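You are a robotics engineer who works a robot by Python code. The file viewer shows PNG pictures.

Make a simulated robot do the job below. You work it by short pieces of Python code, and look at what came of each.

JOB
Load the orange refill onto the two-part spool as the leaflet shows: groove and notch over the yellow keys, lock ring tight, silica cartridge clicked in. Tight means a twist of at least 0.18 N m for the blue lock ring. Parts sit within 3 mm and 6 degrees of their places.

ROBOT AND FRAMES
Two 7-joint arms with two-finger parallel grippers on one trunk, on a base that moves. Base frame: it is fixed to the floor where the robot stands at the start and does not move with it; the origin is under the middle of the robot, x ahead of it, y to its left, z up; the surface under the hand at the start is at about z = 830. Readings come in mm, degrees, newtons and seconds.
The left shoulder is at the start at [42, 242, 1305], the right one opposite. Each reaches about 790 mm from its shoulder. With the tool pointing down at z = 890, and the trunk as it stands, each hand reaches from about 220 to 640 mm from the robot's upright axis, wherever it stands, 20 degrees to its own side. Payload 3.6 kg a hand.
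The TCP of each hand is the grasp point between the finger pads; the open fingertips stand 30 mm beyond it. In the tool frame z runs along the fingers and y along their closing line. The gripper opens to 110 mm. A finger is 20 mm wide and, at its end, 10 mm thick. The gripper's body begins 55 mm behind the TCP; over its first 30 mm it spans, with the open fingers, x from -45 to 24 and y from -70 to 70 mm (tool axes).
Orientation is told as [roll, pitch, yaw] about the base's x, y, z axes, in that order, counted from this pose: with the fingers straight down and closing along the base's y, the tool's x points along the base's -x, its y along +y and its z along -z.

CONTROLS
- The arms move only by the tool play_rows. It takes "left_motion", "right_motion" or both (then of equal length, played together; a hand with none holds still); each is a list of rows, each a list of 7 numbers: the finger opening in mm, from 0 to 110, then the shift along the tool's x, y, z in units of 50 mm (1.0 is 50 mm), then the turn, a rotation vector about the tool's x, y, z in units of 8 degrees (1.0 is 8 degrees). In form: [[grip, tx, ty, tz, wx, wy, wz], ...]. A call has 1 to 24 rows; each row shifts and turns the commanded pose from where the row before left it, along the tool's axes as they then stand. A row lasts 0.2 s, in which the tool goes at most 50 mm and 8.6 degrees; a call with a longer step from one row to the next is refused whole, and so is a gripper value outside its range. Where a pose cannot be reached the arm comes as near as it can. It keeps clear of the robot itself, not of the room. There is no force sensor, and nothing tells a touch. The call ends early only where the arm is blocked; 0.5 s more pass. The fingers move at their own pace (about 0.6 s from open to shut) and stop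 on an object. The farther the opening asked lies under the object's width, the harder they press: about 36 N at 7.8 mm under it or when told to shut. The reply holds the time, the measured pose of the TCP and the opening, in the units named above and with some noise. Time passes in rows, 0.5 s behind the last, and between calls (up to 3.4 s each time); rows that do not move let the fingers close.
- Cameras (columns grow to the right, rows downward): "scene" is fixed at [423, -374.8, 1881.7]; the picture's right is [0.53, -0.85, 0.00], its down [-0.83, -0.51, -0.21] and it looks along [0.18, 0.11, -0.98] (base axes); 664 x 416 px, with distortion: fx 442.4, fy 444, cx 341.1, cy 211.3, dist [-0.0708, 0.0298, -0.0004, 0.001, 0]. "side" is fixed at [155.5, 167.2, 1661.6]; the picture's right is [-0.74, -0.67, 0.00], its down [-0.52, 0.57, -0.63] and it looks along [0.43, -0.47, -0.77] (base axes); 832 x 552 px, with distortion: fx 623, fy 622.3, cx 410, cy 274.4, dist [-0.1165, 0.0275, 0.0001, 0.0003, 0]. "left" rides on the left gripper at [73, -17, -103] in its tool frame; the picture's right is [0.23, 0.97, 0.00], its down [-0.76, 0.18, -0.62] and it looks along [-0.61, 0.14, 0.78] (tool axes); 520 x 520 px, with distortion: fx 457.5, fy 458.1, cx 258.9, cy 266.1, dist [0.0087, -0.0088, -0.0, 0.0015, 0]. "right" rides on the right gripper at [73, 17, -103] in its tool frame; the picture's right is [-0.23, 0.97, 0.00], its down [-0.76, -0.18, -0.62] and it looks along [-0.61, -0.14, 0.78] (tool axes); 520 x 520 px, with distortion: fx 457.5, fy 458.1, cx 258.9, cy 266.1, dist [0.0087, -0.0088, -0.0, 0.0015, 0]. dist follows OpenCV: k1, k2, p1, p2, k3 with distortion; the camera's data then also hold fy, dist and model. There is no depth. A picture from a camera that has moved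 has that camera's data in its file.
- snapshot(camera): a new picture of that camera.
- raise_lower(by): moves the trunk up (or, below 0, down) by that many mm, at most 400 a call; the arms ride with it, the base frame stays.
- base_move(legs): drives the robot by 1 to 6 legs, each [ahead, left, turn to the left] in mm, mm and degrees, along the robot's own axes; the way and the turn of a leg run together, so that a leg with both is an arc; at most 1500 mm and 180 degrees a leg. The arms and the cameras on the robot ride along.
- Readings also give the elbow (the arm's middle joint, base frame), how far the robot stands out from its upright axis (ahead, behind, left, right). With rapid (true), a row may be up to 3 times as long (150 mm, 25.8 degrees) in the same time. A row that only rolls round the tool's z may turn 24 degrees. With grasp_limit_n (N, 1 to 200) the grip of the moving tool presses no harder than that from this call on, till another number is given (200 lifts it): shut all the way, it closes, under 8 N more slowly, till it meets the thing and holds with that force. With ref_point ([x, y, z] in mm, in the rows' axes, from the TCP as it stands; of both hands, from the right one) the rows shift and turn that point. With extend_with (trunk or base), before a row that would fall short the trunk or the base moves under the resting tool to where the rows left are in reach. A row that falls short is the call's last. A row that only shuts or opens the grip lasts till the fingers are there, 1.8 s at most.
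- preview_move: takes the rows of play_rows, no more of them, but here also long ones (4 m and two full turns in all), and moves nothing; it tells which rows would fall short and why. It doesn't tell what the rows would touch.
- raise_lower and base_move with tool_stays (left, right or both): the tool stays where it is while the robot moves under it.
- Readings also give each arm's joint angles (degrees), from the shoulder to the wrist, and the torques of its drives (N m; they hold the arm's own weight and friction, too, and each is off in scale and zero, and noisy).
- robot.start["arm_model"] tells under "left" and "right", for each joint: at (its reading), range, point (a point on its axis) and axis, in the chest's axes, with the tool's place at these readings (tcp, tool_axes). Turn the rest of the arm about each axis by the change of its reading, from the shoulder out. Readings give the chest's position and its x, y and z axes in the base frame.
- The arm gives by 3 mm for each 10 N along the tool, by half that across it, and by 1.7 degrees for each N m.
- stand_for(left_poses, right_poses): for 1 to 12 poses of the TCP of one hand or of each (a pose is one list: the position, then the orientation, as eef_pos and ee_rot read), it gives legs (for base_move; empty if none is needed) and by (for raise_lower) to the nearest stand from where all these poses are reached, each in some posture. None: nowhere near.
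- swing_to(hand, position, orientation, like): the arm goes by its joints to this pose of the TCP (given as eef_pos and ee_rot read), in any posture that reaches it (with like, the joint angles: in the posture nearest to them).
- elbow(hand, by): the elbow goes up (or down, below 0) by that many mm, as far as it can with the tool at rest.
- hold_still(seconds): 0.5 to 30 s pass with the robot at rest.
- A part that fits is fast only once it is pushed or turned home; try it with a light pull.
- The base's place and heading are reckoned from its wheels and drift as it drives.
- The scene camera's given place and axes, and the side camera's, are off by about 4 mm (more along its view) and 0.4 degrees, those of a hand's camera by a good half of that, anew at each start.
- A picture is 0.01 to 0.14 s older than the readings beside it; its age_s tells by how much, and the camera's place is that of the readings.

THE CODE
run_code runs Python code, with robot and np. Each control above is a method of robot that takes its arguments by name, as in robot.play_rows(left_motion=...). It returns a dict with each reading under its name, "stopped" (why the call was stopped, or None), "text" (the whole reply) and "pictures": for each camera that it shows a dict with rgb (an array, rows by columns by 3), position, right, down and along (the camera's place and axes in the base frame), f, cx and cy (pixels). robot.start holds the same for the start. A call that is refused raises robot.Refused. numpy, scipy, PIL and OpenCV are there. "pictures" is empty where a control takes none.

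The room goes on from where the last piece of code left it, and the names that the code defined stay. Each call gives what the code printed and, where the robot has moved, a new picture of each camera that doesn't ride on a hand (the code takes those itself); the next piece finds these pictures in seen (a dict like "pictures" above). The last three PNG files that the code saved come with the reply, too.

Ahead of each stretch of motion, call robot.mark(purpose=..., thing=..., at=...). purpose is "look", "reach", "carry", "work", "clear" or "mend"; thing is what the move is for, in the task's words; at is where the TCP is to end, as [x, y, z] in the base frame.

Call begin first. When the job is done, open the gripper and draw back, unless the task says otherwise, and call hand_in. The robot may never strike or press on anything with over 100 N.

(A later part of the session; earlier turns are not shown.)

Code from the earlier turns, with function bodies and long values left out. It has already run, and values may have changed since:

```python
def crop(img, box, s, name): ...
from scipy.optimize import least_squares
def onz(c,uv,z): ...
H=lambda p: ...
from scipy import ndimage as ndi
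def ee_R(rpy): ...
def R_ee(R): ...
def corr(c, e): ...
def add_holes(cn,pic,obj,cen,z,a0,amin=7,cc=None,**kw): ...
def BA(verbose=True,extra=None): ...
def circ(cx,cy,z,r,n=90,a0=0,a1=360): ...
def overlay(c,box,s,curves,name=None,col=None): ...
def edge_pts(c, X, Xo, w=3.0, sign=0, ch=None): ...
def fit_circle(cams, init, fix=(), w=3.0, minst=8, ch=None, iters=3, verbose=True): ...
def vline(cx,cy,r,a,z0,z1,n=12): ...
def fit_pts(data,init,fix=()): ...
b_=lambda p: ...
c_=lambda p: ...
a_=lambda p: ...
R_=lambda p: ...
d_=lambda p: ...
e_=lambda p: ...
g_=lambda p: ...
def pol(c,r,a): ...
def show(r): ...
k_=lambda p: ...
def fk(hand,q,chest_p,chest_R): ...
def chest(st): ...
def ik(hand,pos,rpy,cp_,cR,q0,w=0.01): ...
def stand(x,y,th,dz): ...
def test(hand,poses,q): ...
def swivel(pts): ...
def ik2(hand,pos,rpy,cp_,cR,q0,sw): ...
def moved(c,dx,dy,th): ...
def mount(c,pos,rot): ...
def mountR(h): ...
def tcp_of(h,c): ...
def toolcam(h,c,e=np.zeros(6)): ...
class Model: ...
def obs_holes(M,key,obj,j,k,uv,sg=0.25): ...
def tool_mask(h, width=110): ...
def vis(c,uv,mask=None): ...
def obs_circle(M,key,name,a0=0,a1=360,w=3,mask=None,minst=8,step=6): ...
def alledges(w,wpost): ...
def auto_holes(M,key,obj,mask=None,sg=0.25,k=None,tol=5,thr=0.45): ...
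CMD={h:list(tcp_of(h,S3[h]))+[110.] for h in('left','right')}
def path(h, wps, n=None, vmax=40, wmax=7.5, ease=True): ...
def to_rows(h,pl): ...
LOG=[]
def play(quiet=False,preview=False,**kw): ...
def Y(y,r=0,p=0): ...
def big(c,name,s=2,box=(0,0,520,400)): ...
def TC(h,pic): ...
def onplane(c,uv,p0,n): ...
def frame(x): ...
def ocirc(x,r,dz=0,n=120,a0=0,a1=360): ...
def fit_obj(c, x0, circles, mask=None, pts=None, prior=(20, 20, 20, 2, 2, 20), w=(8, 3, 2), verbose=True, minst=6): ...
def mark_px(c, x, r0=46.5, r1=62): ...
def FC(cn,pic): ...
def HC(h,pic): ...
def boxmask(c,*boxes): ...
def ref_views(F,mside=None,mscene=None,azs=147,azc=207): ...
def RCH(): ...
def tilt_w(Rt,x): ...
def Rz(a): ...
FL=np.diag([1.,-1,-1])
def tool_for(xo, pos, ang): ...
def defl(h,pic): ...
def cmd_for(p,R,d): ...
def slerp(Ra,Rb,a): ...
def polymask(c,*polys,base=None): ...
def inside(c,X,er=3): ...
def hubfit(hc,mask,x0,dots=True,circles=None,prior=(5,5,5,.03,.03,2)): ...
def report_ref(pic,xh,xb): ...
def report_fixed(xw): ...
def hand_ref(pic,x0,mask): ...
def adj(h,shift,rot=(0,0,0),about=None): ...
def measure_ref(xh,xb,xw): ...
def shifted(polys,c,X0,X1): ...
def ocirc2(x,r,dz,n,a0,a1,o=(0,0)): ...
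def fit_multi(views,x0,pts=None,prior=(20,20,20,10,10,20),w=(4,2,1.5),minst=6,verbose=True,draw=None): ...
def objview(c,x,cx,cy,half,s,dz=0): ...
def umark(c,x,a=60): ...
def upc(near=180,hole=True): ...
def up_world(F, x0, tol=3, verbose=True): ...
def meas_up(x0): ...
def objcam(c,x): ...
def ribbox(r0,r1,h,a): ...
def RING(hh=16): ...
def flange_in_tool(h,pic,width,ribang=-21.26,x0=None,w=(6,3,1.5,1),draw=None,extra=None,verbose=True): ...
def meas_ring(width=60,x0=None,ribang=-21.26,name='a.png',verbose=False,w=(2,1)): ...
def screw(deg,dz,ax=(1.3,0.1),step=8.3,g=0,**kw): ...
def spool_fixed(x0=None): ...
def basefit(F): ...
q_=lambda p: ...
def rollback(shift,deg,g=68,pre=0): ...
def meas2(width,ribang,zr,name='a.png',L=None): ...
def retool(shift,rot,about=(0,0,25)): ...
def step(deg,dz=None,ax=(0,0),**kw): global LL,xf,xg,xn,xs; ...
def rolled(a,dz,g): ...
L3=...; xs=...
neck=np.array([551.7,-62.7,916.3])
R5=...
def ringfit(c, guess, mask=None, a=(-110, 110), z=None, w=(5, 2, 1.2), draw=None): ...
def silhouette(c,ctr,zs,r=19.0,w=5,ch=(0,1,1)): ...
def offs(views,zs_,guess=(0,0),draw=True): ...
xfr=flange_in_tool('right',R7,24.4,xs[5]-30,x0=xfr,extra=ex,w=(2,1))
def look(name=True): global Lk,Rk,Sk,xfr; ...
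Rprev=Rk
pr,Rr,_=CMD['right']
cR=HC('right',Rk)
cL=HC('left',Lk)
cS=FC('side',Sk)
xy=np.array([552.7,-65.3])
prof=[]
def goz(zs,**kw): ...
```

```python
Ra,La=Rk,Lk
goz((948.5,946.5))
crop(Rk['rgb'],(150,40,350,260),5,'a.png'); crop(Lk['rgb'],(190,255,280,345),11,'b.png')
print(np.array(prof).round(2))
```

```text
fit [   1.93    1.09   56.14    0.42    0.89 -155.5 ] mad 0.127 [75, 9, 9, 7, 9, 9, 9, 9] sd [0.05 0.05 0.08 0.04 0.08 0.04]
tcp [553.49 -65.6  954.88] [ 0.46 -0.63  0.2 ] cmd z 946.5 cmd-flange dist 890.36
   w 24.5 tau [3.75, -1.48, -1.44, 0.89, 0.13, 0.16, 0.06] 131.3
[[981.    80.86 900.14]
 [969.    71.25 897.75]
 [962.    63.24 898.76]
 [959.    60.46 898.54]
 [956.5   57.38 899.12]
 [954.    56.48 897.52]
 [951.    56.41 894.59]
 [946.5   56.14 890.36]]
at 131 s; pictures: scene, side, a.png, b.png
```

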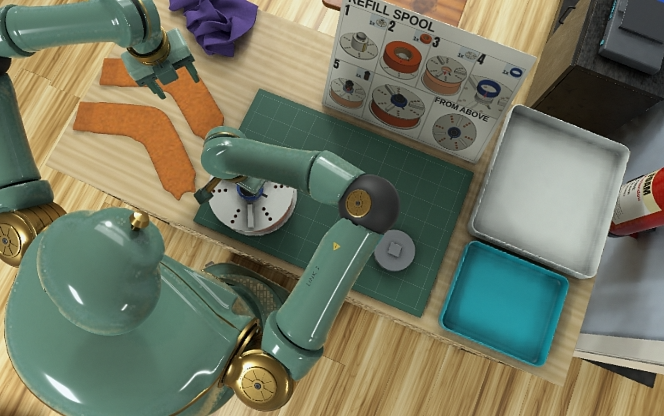

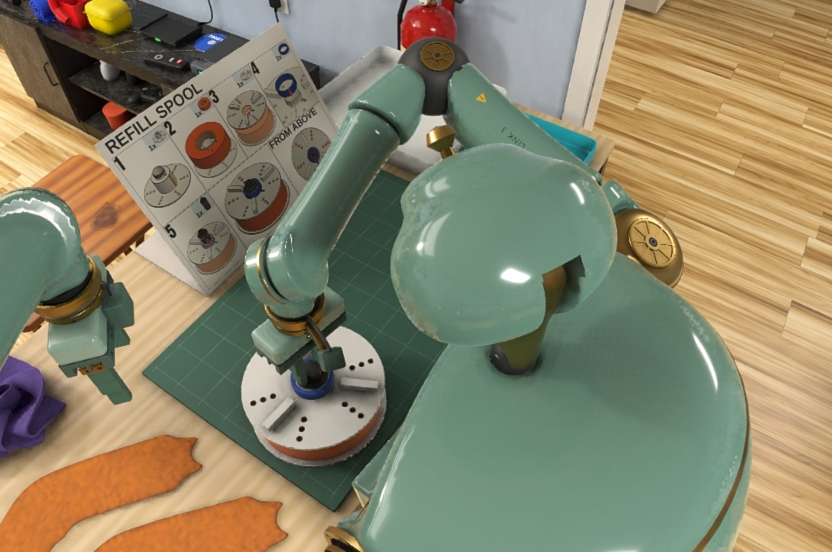

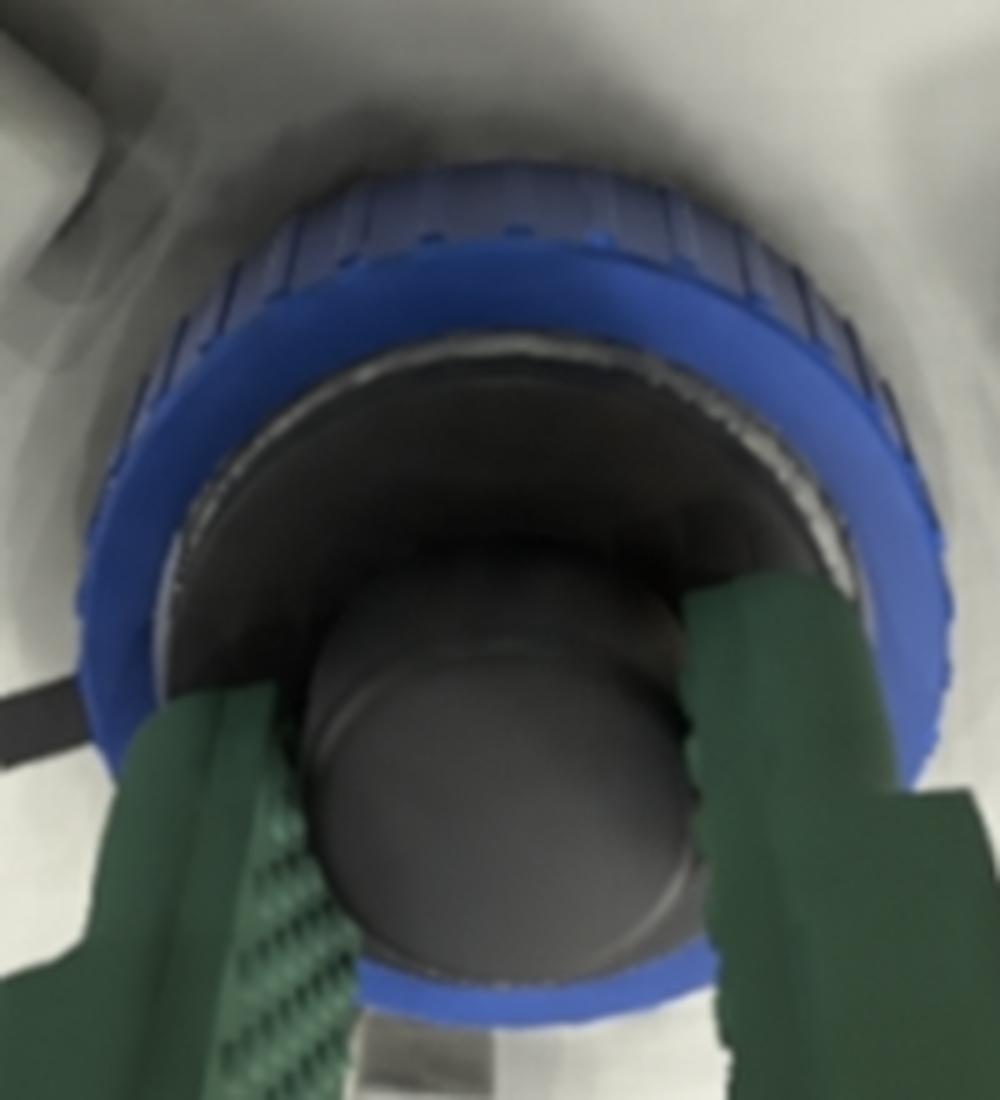

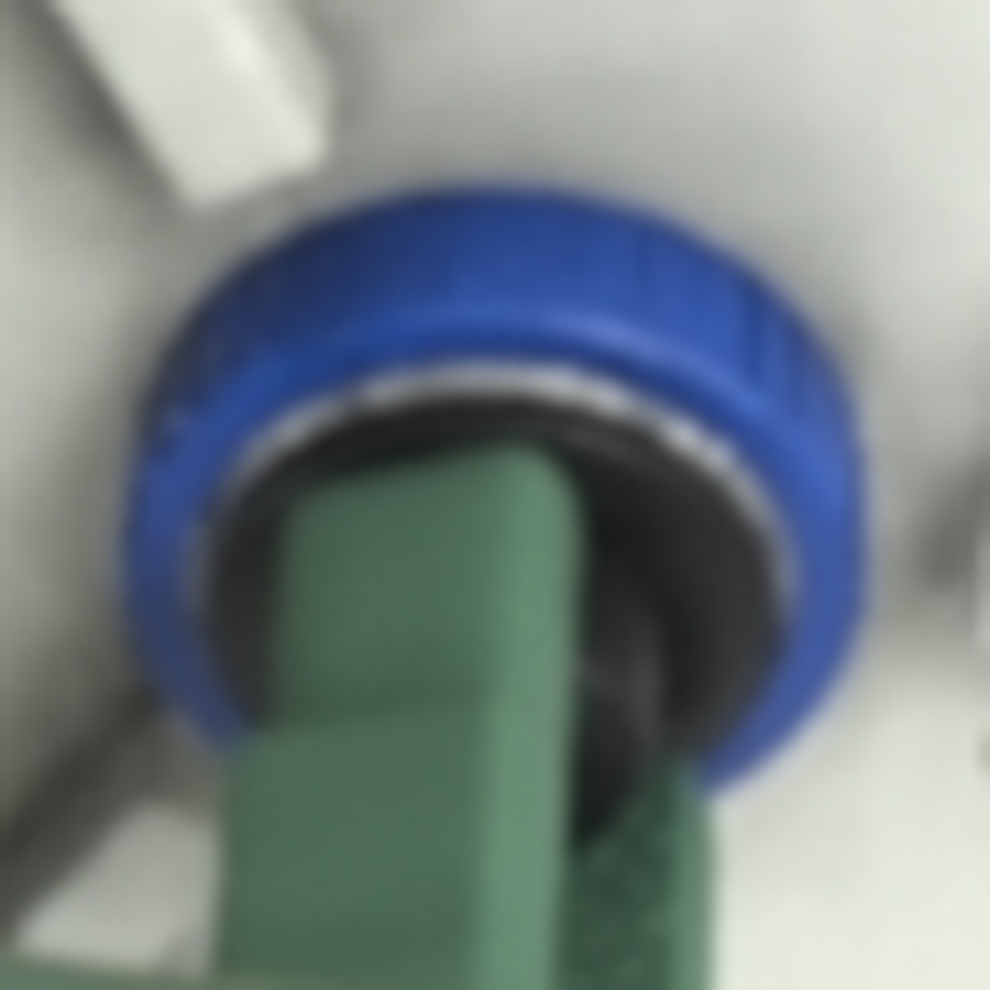

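```python
Rb,Lb=Rk,Lk
goz((944.5,942.5))
crop(Rk['rgb'],(150,40,350,260),5,'a.png'); crop(Lk['rgb'],(190,255,280,345),11,'b.png')
print(np.array(prof).round(2)[-3:])
```

```text
fit [   1.98    0.69   53.82    0.44    1.06 -155.45] mad 0.123 [74, 9, 9, 6, 9, 9, 9, 9] sd [0.05 0.05 0.08 0.04 0.08 0.04]
tcp [551.83 -64.71 954.01] [ 0.49 -0.82  0.24] cmd z 942.5 cmd-flange dist 888.68
   w 24.6 tau [2.46, -2.59, -2.36, 1.19, 0.35, 0.24, 0.06] 132.0
[[951.    56.41 894.59]
 [946.5   56.14 890.36]
 [942.5   53.82 888.68]]
at 132 s; pictures: scene, side, a.png, b.png
```

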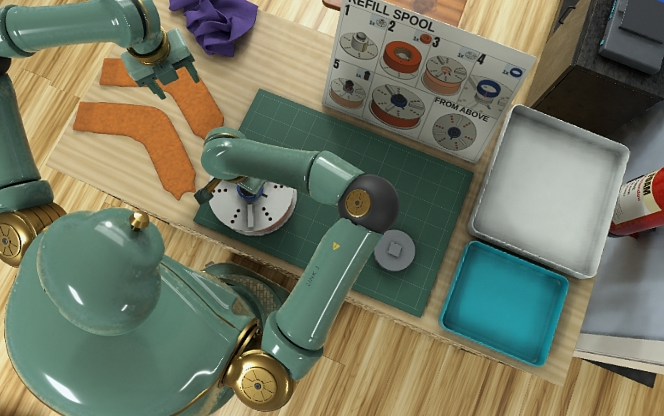

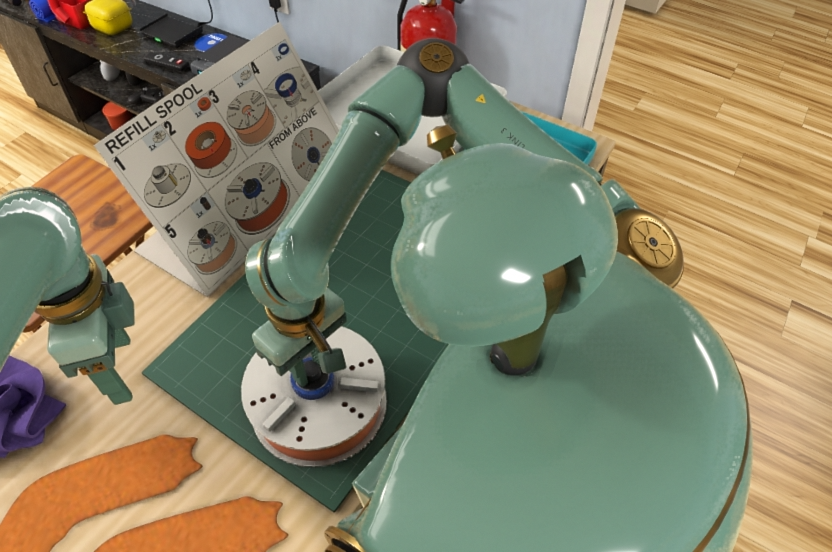

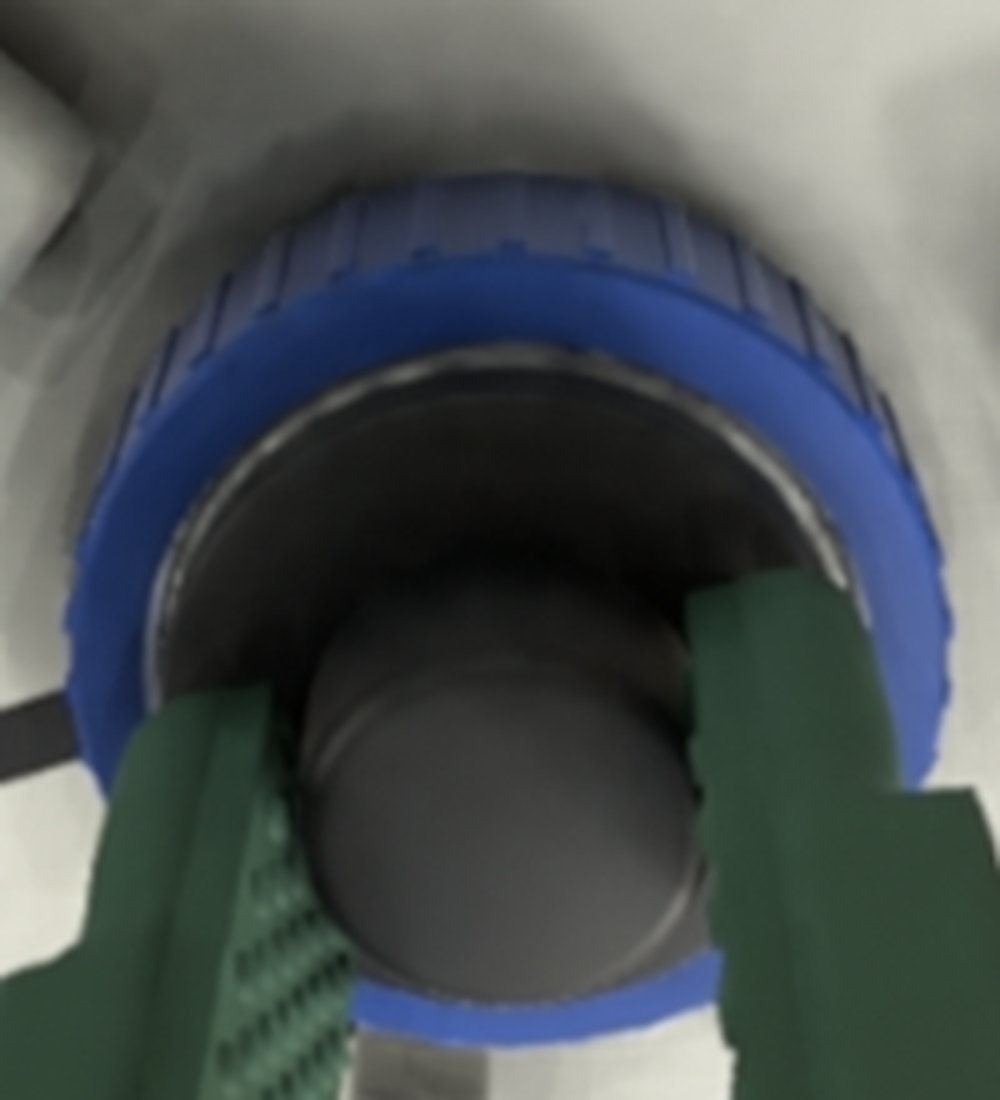

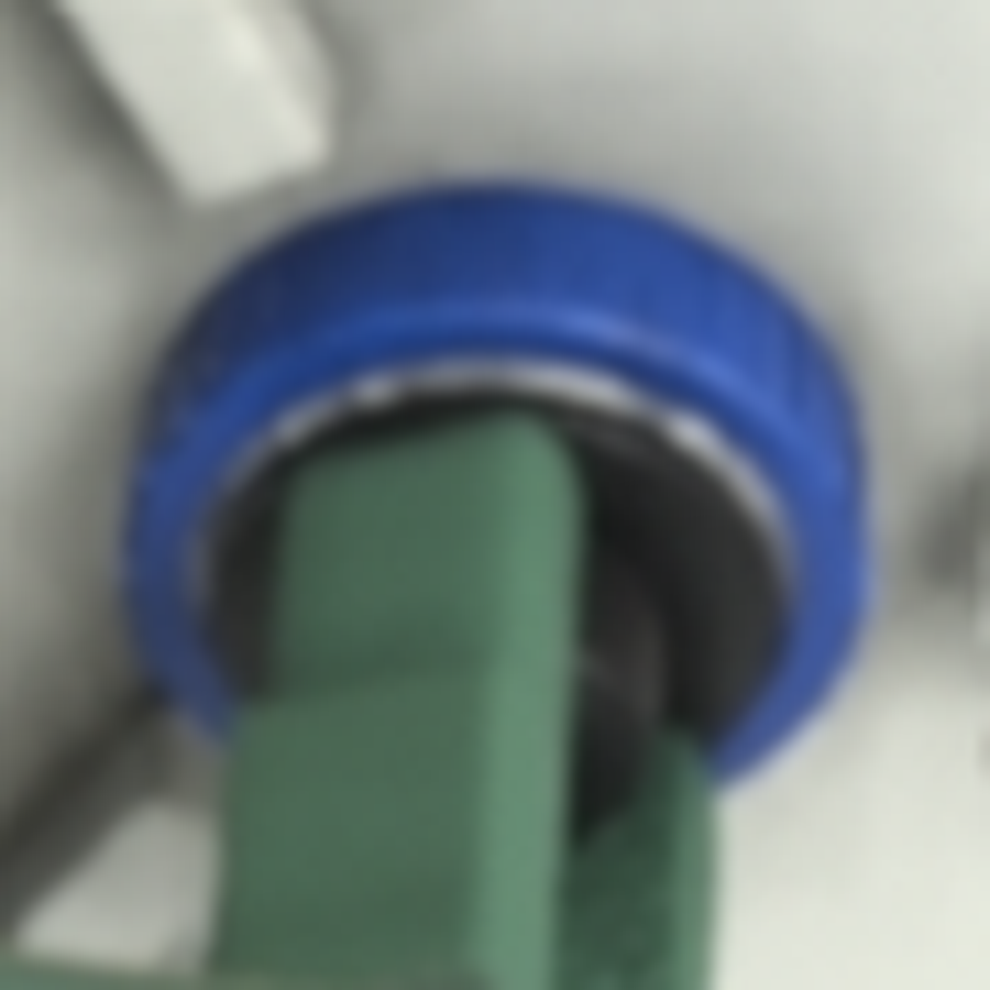

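```python
Rc,Lc=Rk,Lk
goz((948,954,957,958.3))
crop(Rk['rgb'],(150,40,350,260),5,'a.png'); crop(Lk['rgb'],(190,255,280,345),11,'b.png')
print(np.array(prof).round(2)[-3:]); xs2=spool_fixed(xs)
```

```text
fit [   2.09    0.6    54.73    0.37    0.81 -155.61] mad 0.133 [73, 9, 9, 6, 9, 9, 9, 9] sd [0.05 0.05 0.08 0.04 0.08 0.04]
tcp [552.94 -64.87 955.45] [ 0.39 -0.52  0.02] cmd z 958.3 cmd-flange dist 903.57
   w 24.5 tau [14.14, 2.07, 7.18, -2.29, 0.26, -0.08, 0.09] 133.3
[[946.5   56.14 890.36]
 [942.5   53.82 888.68]
 [958.3   54.73 903.57]]
upper flange [550.78 -61.68 900.07   0.03  -0.02   5.73] 23 mad 0.05 notch -84.27
at 133 s; pictures: scene, side, a.png, b.png
```

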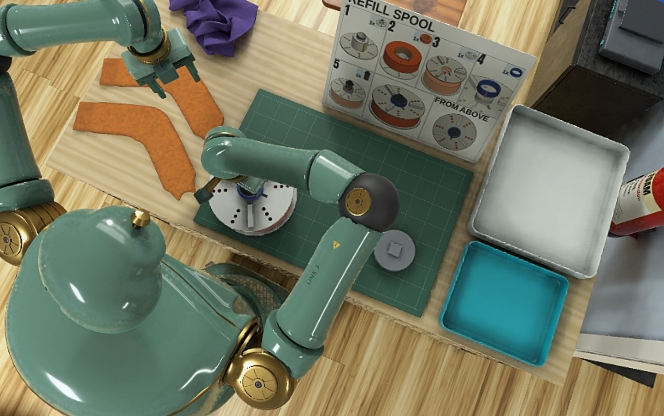

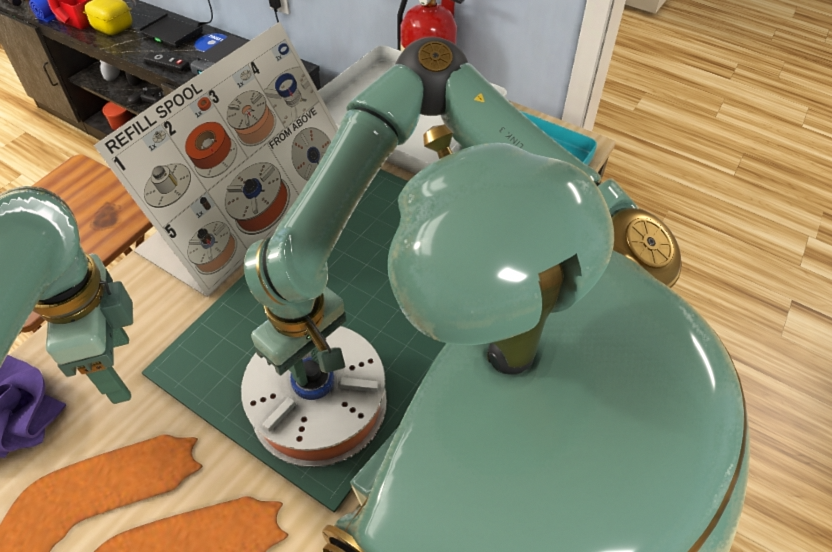

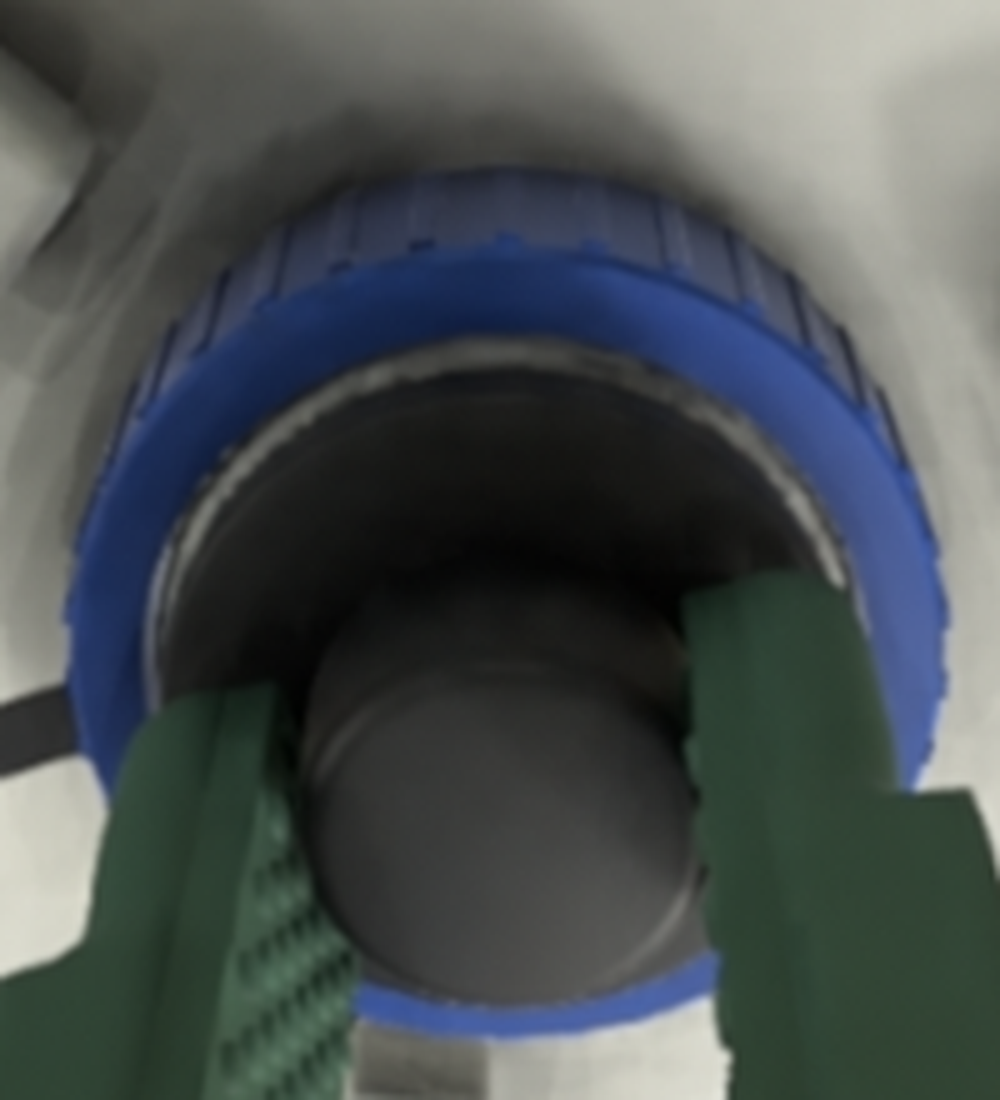

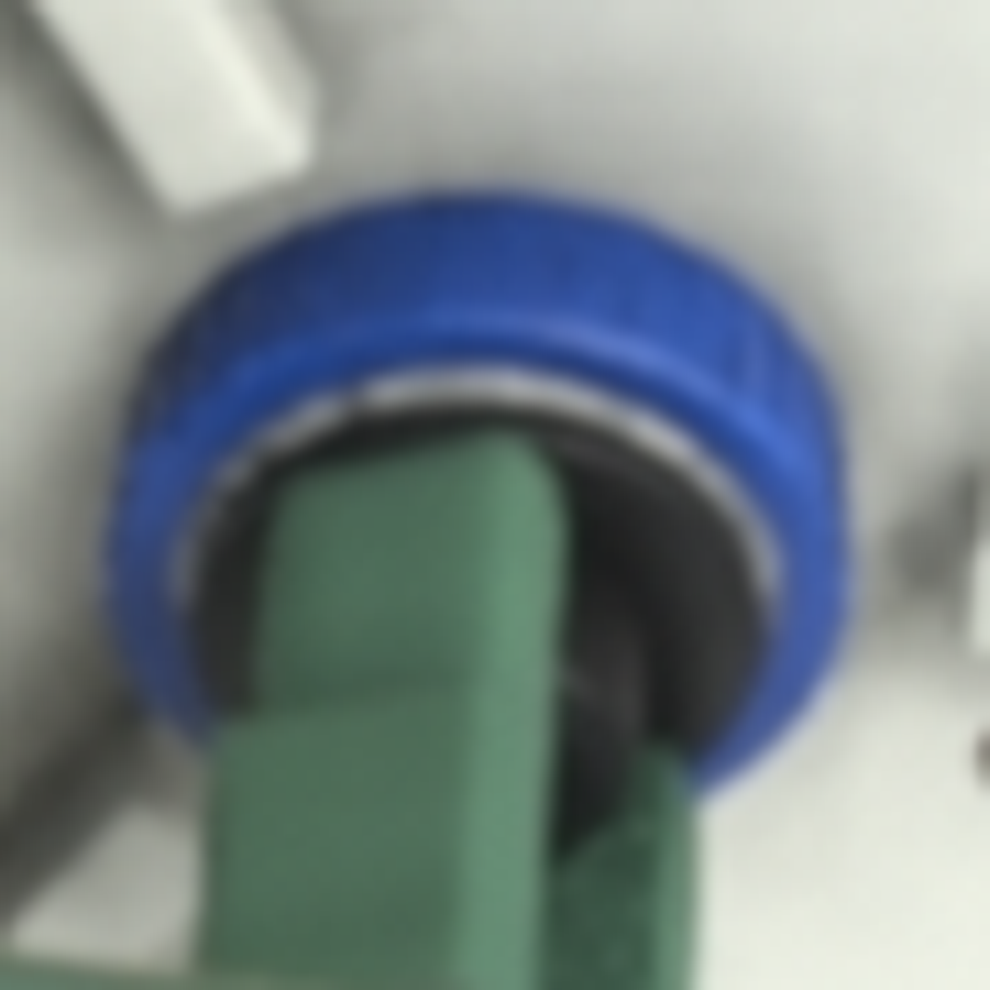

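```python
def cam_in_flange(h,pic,width):
    p_,R_=tcp_of(h,pic); c0=R_.T@(neck-p_); tc=TC(h,pic)
    ex=~ndi.binary_dilation(inside(tc,circ(*c0,32),1),iterations=10 if h=='right' else 5)
    if h=='left':
        ex[285:,195:270]=False
    x=flange_in_tool(h,pic,width,xs[5]-30,extra=ex,verbose=False); x=flange_in_tool(h,pic,width,xs[5]-30,x0=x,extra=ex,w=(2,1),verbose=False)
    po,Ro=frame(x); Rw=Rz(xs[5]-30)@FL@Ro.T   # tool->flange-centred world
    c=dict(tc); c['position']=Rw@(tc['position']-po)
    for k in('right','down','along'): c[k]=Rw@np.array(tc[k])
    return c
def edge_on(c,ctr,r,a0,a1,ch,w=2.5,n=25):
    az=np.degrees(np.arctan2(*(c['position'][:2]-np.array(ctr[:2]))[::-1]))
    X=circ(*ctr,r,n,az+a0,az+a1); Xo=circ(*ctr,r+1,n,az+a0,az+a1)
    uv,st=edge_pts(c,X,Xo,w,ch=ch); return uv[st>4]
def fitc(data,x0,fixr=None):
    def f(x):
        o=[]
        for c,uv in data:
            P=onz(c,uv,x[2]); o.append((np.hypot(P[:,0]-x[0],P[:,1]-x[1])-(fixr or x[3]))*c['f']/np.linalg.norm(c['position']-x[:3])**1)
        return np.r_[np.concatenate(o),(x[3]-x0[3])*1e-3]
    s=least_squares(f,x0,loss='soft_l1',f_scale=.2); return s.x,np.median(np.abs(s.fun))
cR6=cam_in_flange('right',R5,24.4); cL3=cam_in_flange('left',L3,64); 
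print(cR6['position'].round(1),cL3['position'].round(1))
x=np.array([0.5,-1.2,16.4,20.0])
for it in range(2):
    D=[(cR6,edge_on(cR6,x[:3],x[3],-42,35,(1,1,1))),(cL3,edge_on(cL3,x[:3],x[3],-60,60,(1,1,1),w=1.8)),(cL3,edge_on(cL3,x[:3],x[3],120,240,(1,1,1),w=1.8))]
    x,m_=fitc(D,x); print('neck bore',x.round(2),m_)
xneck=x
for nm,Rp,Lp in(('18N',Ra,La),('33N',Rb,Lb),('38N',Rc,Lc),('pull',Rk,Lk)):
    c1=cam_in_flange('right',Rp,24.4); c2=cam_in_flange('left',Lp,64); x=np.r_[xneck[:3],23.0]
    for it in range(2):
        D=[(c1,edge_on(c1,x[:3],x[3],-75,65,(1,1,1),w=2.5,n=50)),(c2,edge_on(c2,x[:3],x[3],-70,70,(1,1,1),w=1.6,n=35))]
        x,m_=fitc(D,x)
    print(nm,'cap underside',x.round(2),'rel neck',(x[:3]-xneck[:3]).round(2),m_.round(3),[len(d[1]) for d in D])
    if nm=='38N':
        overlay(c1,(150,80,350,220),6,[circ(*x,60),circ(*xneck,60),circ(*xneck[:3],23.8,60)],'a.png'); overlay(c2,(190,265,280,335),13,[circ(*x,60),circ(*xneck,60),circ(*xneck[:3],23.8,60)],'b.png')
overlay(cL3,(190,265,280,335),13,[circ(*xneck[:3],23,60),circ(*xneck,60),circ(*xneck[:3],23.8,60)],'c.png')
```

```text
[-70.8  21.6 227.4] [105.5 260.2 304.2]
neck bore [ 0.67 -1.07 15.49 19.64] 0.061326213788184064
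neck bore [ 0.64 -1.08 15.38 19.58] 0.07432186444926465
18N cap underside [ 0.71 -1.66 16.39 22.76] rel neck [ 0.07 -0.58  1.01] 0.139 [50, 35]
33N cap underside [ 0.6  -1.41 16.33 22.8 ] rel neck [-0.04 -0.33  0.95] 0.151 [50, 35]
38N cap underside [ 0.54 -1.06 16.36 22.79] rel neck [-0.1   0.02  0.98] 0.109 [49, 35]
pull cap underside [ 0.8  -1.01 17.08 22.81] rel neck [0.16 0.07 1.7 ] 0.151 [49, 35]
at 133 s; pictures: a.png, b.png, c.png
```

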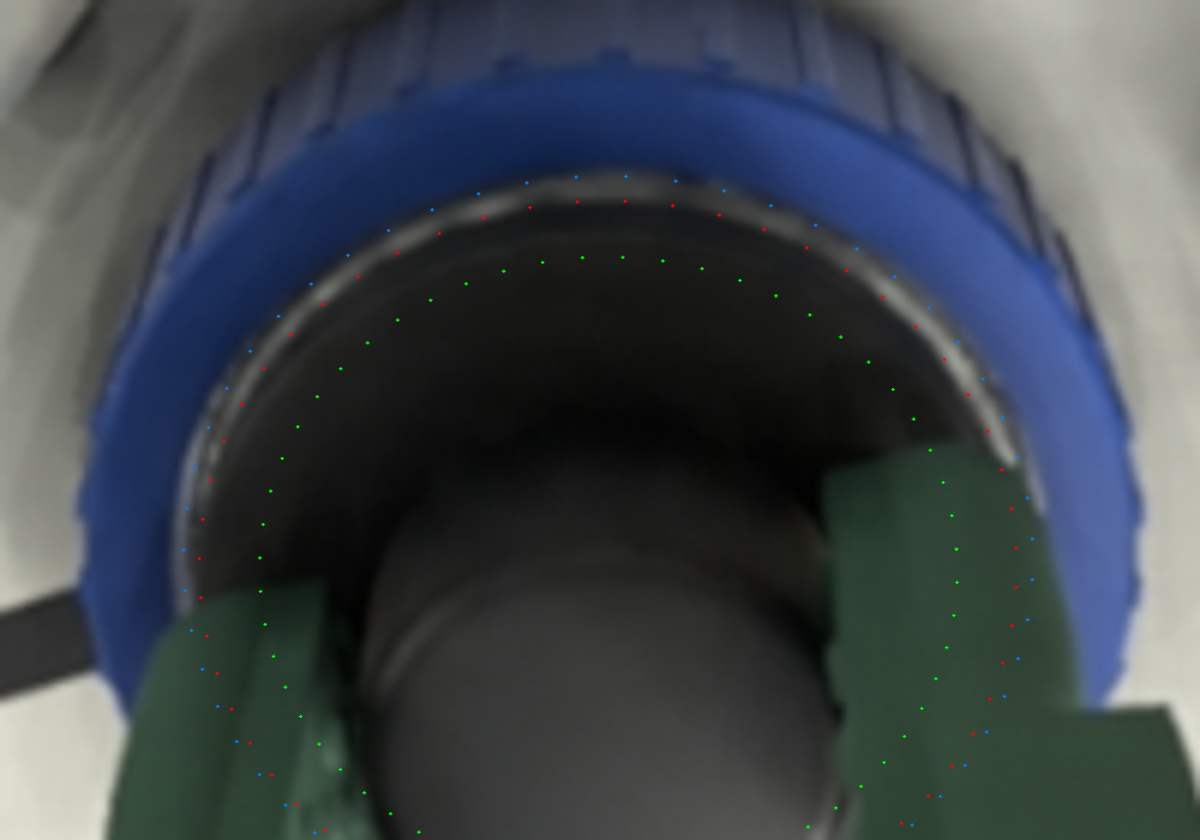

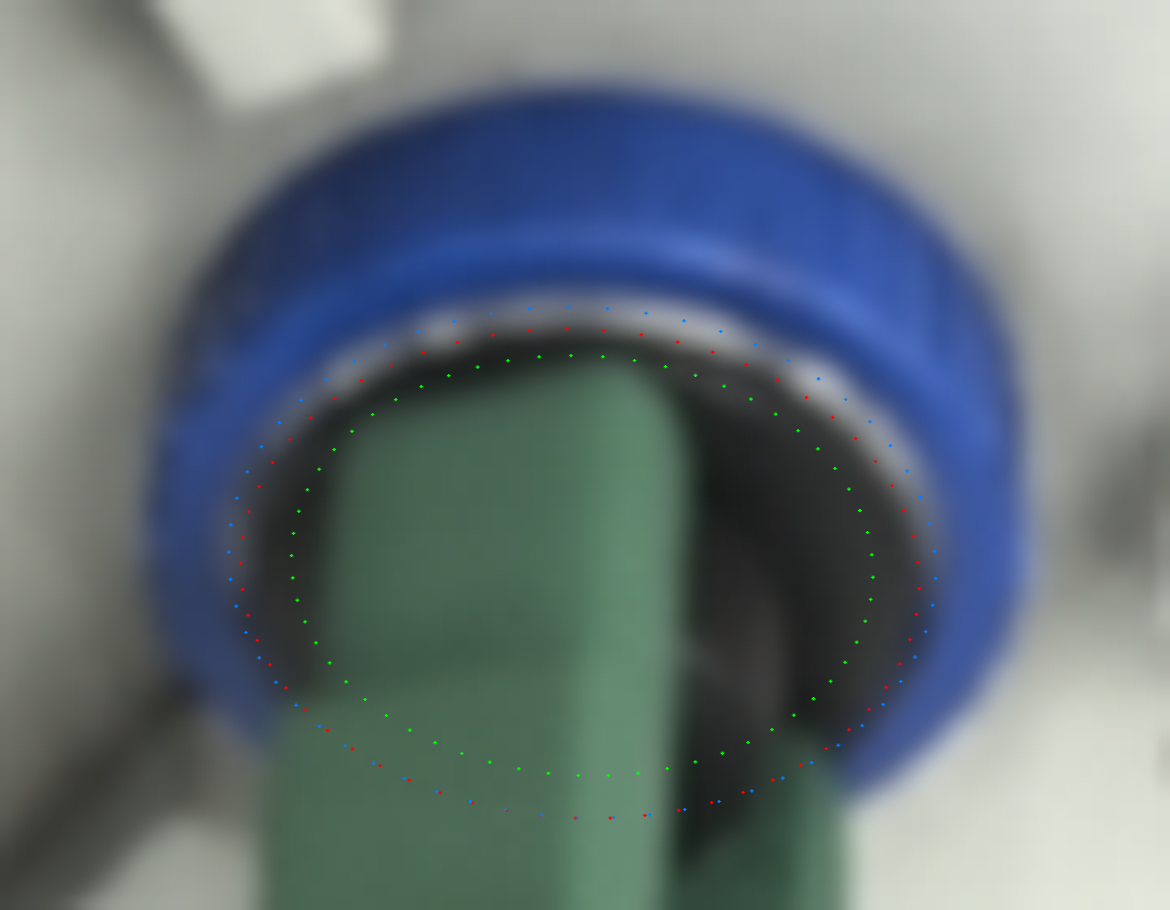

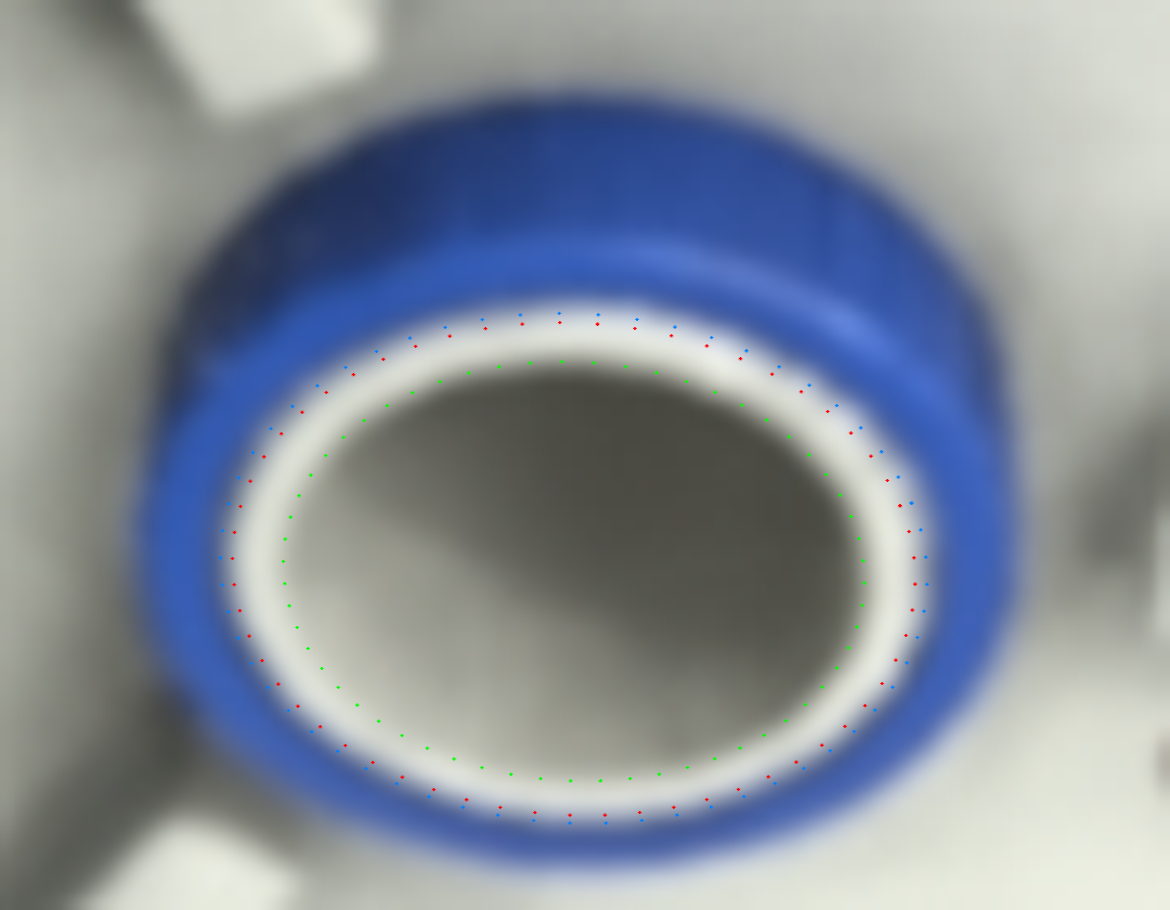

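```python
def capfit(Rp,Lp,width,z0=None,a=(-75,65)):
    c1=cam_in_flange('right',Rp,width); c2=cam_in_flange('left',Lp,64); x=np.r_[xneck[:2],z0 or 16.4,22.8]
    for it in range(2):
        D=[(c1,edge_on(c1,x[:3],x[3],*a,(1,1,1),w=2.5,n=50)),(c2,edge_on(c2,x[:3],x[3],-70,70,(1,1,1),w=1.6,n=35))]
        x,m_=fitc(D,x,fixr=22.8)
    print('cap underside',x[:3].round(2),'(home 0.55,-1.06,16.36)',m_.round(3)); return x
capfit(Rk,Lk,24.5)
robot.mark(purpose='mend',thing='silica cartridge',at=[552.5,-65.3,952.0])
r=play(right=[(np.r_[xy,957],Rr,33),(np.r_[xy,956],Rr,33),(np.r_[xy,953],Rr,33),(np.r_[xy,951.5],Rr,33)])
look(); capfit(Rk,Lk,33)
```

```text
cap underside [ 0.79 -0.97 17.1 ] (home 0.55,-1.06,16.36) 0.168
right cmd [552.7 -65.3 951.5] [ 0.35 -0.1  -0.  ] read [552.9, -67.5, 951.6] [0.2, -0.1, 0.1] w 32.8 
   q [123.3, 10.0, -108.3, 113.9, 128.2, -81.5, 125.0] tau [10.81, 0.9, 4.89, -1.27, -0.04, 0.17, 0.03] elbow [580.1, -338.1, 1240.8]
t 134.3 chest [248.2, -93.7, 1135.8]
fit [   2.63    2.71   53.69    0.17    0.44 -155.6 ] mad 0.105 [72, 9, 9, 7, 7, 9, 9, 9] sd [0.05 0.05 0.08 0.05 0.08 0.04]
tcp [554.34 -64.54 953.85] [ 0.22 -0.17  0.12] cmd z 951.5 cmd-flange dist 897.81
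cap underside [ 0.22 -0.96 18.82] (home 0.55,-1.06,16.36) 0.183
at 134 s; pictures: scene, side, a.png, b.png, c.png
```

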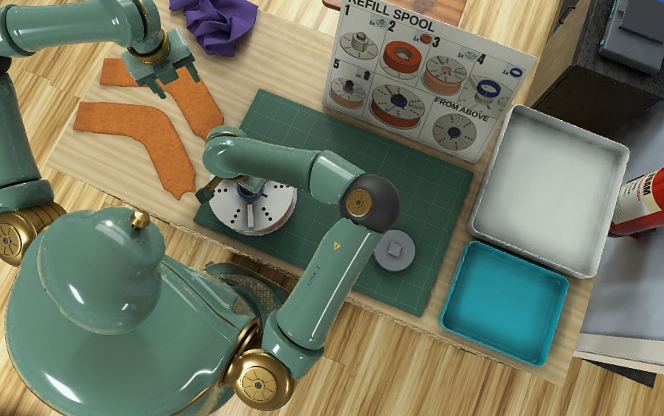

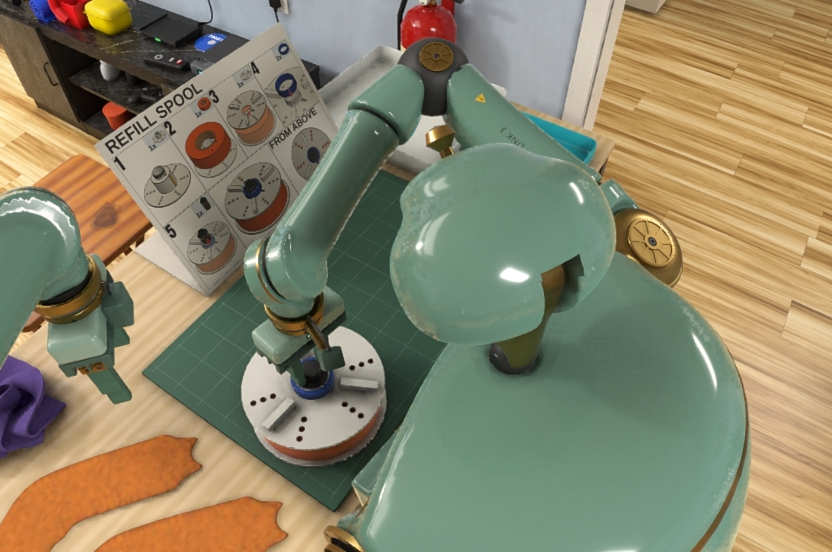

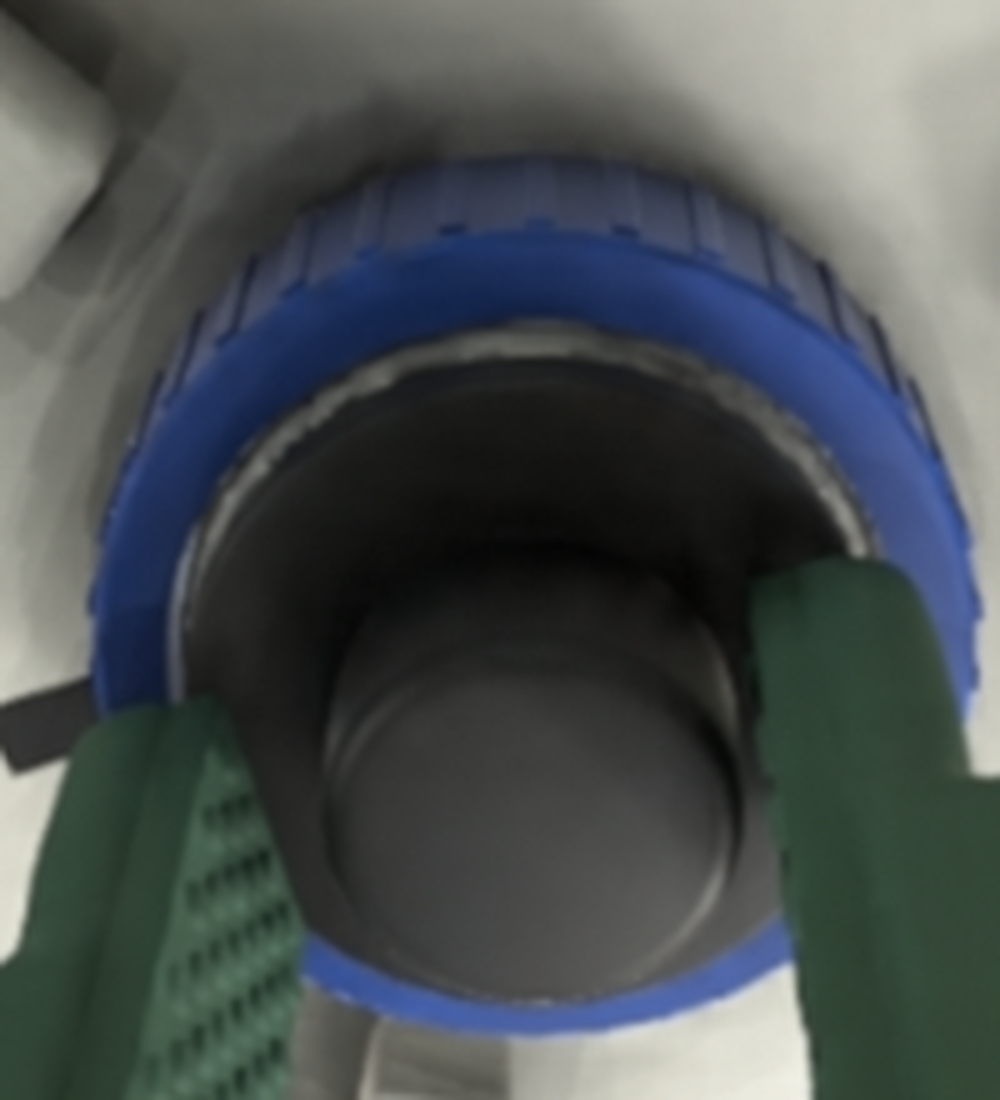

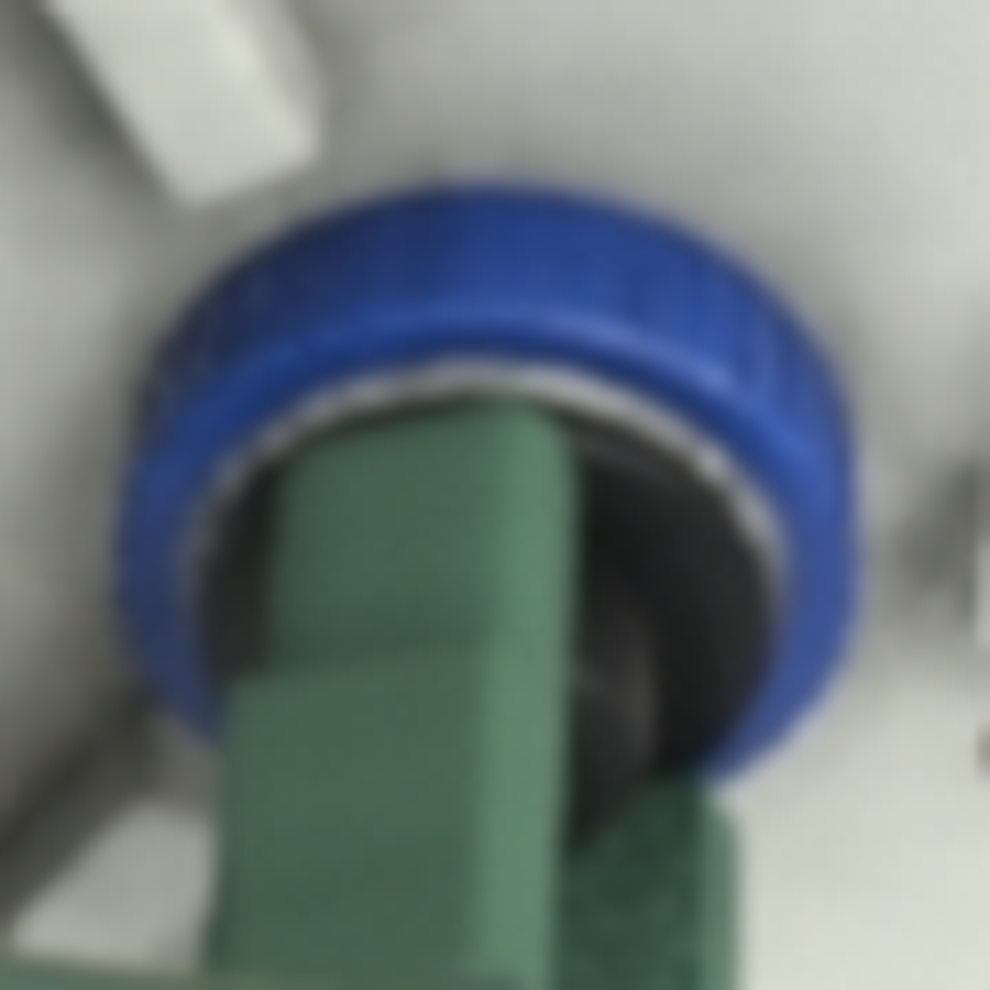

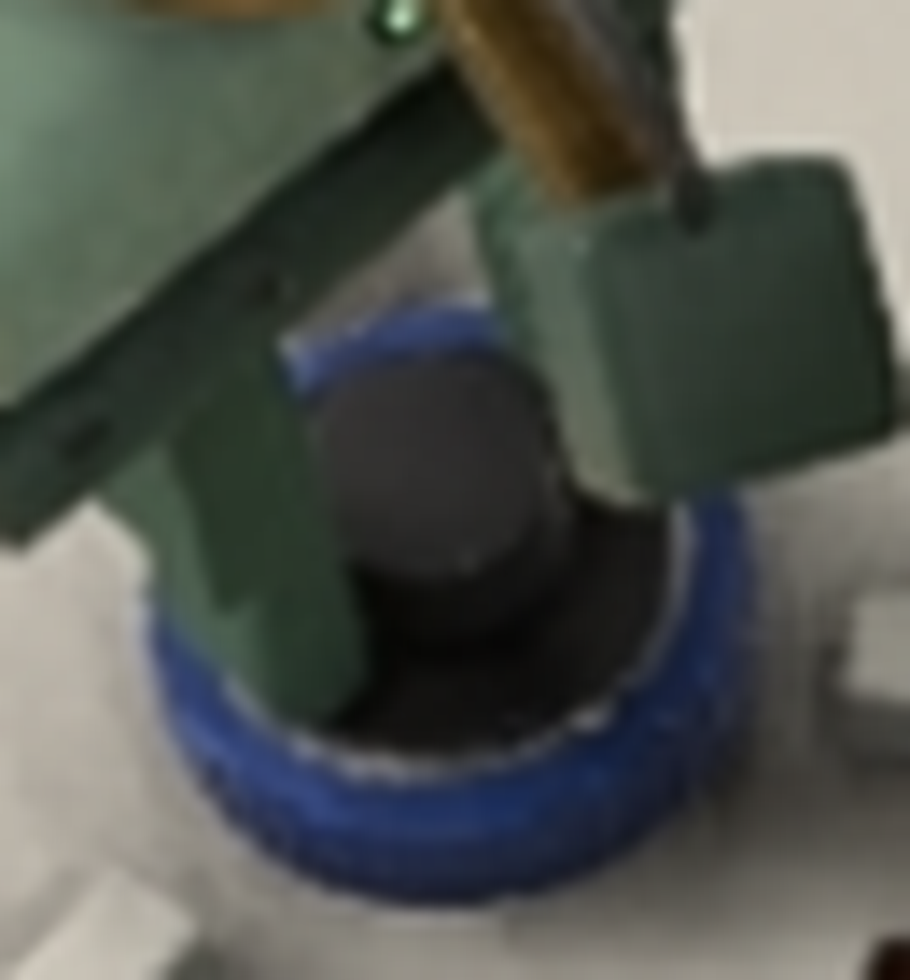

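```python
def capfit2(Rp,Lp,width,z0=17.0,draw=False):
    c1=cam_in_flange('right',Rp,width); c2=cam_in_flange('left',Lp,64); x=np.r_[0.55,-1.06,z0,22.8]
    for it in range(2):
        D=[(c1,edge_on(c1,x[:3],x[3],-70,60,(1,1,1),w=2.5,n=50))]
        for a in ((-75,-45),(35,75)): D.append((c2,edge_on(c2,x[:3],x[3],*a,(1,1,1),w=1.6,n=14)))
        x,m_=fitc(D,x,fixr=22.8)
    xr,_=fitc(D[:1],x,fixr=22.8)
    # right camera only, centred in x
    c,uv=D[0]; f=lambda y:(lambda P:np.hypot(P[:,0]-0.55,P[:,1]-y[0])-22.8)(onz(c,uv,y[1])); yr=least_squares(f,[-1,17],loss='soft_l1',f_scale=.1).x
    print('cap',x[:3].round(2),m_.round(3),'right only (x centred): y,z',yr.round(2))
    if draw:
        overlay(c1,(150,80,350,260),6,[circ(*x,60)],'a.png'); overlay(c2,(190,265,280,345),13,[circ(*x,60)],'b.png')
    return x
for nm,Rp,Lp,w_ in(('18N',Ra,La,24.4),('38N',Rc,Lc,24.4)): print(nm,end=' '); capfit2(Rp,Lp,w_)
print('first',end=' '); capfit2(Rprev,Lc,24.4)
look(False); capfit2(Rk,Lk,33,draw=True)
for r_ in LOG[-12:]: print(r_['t'],r_['right_eef_pos'],r_['right_joint torques'],r_['chest position'])
```

```text
18N cap [ 0.7  -1.7  16.52] 0.113 right only (x centred): y,z [-1.66 16.92]
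38N cap [ 0.54 -1.07 16.37] 0.091 right only (x centred): y,z [-1.06 16.33]
first cap [ 0.51 -1.09 16.33] 0.09 right only (x centred): y,z [-1.09 16.2 ]
fit [   2.64    2.71   53.69    0.17    0.44 -155.6 ] mad 0.094 [72, 9, 9, 7, 7, 9, 9, 9] sd [0.05 0.05 0.08 0.04 0.08 0.04]
tcp [554.34 -64.54 953.85] [ 0.22 -0.17  0.12] cmd z 951.5 cmd-flange dist 897.81
cap [ 0.07 -0.99 19.24] 0.21 right only (x centred): y,z [-1.06 17.77]
126.3 [552.4, -65.3, 1009.7] [11.4, 2.62, 5.99, -1.92, 0.31, 0.08, 0.06] [250.8, -94.0, 1134.0]
127.5 [551.8, -65.0, 980.7] [11.14, 1.88, 5.46, -1.71, 0.07, 0.03, 0.01] [250.6, -93.9, 1134.1]
128.1 [552.6, -65.8, 971.8] [9.35, 0.54, 3.74, -0.86, 0.53, 0.21, 0.04] [248.7, -93.3, 1135.8]
128.8 [553.2, -65.3, 961.6] [10.49, 1.27, 3.77, -1.16, 0.02, -0.26, 0.03] [248.7, -93.0, 1135.7]
129.3 [551.9, -66.6, 960.4] [9.84, 1.29, 3.84, -0.9, 0.26, -0.26, 0.04] [248.9, -94.0, 1135.7]
129.9 [552.0, -66.4, 956.7] [10.22, 1.38, 4.09, -1.29, -0.13, -0.2, 0.05] [248.7, -94.2, 1135.7]
130.3 [552.3, -64.8, 956.4] [8.59, 0.81, 2.54, -1.02, -0.1, -0.25, -0.02] [248.4, -94.4, 1135.8]
130.7 [552.2, -64.8, 956.3] [7.57, 0.43, 0.91, 0.54, 0.36, 0.03, 0.05] [247.5, -93.4, 1136.6]
131.3 [552.0, -64.4, 956.0] [3.75, -1.48, -1.44, 0.89, 0.13, 0.16, 0.06] [247.2, -93.4, 1136.7]
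132.0 [552.7, -65.8, 953.6] [2.46, -2.59, -2.36, 1.19, 0.35, 0.24, 0.06] [247.9, -93.8, 1136.2]
133.3 [552.4, -64.8, 954.1] [14.14, 2.07, 7.18, -2.29, 0.26, -0.08, 0.09] [249.7, -93.4, 1136.2]
134.3 [552.9, -67.5, 951.6] [10.81, 0.9, 4.89, -1.27, -0.04, 0.17, 0.03] [248.2, -93.7, 1135.8]
at 134 s; pictures: a.png, b.png
```

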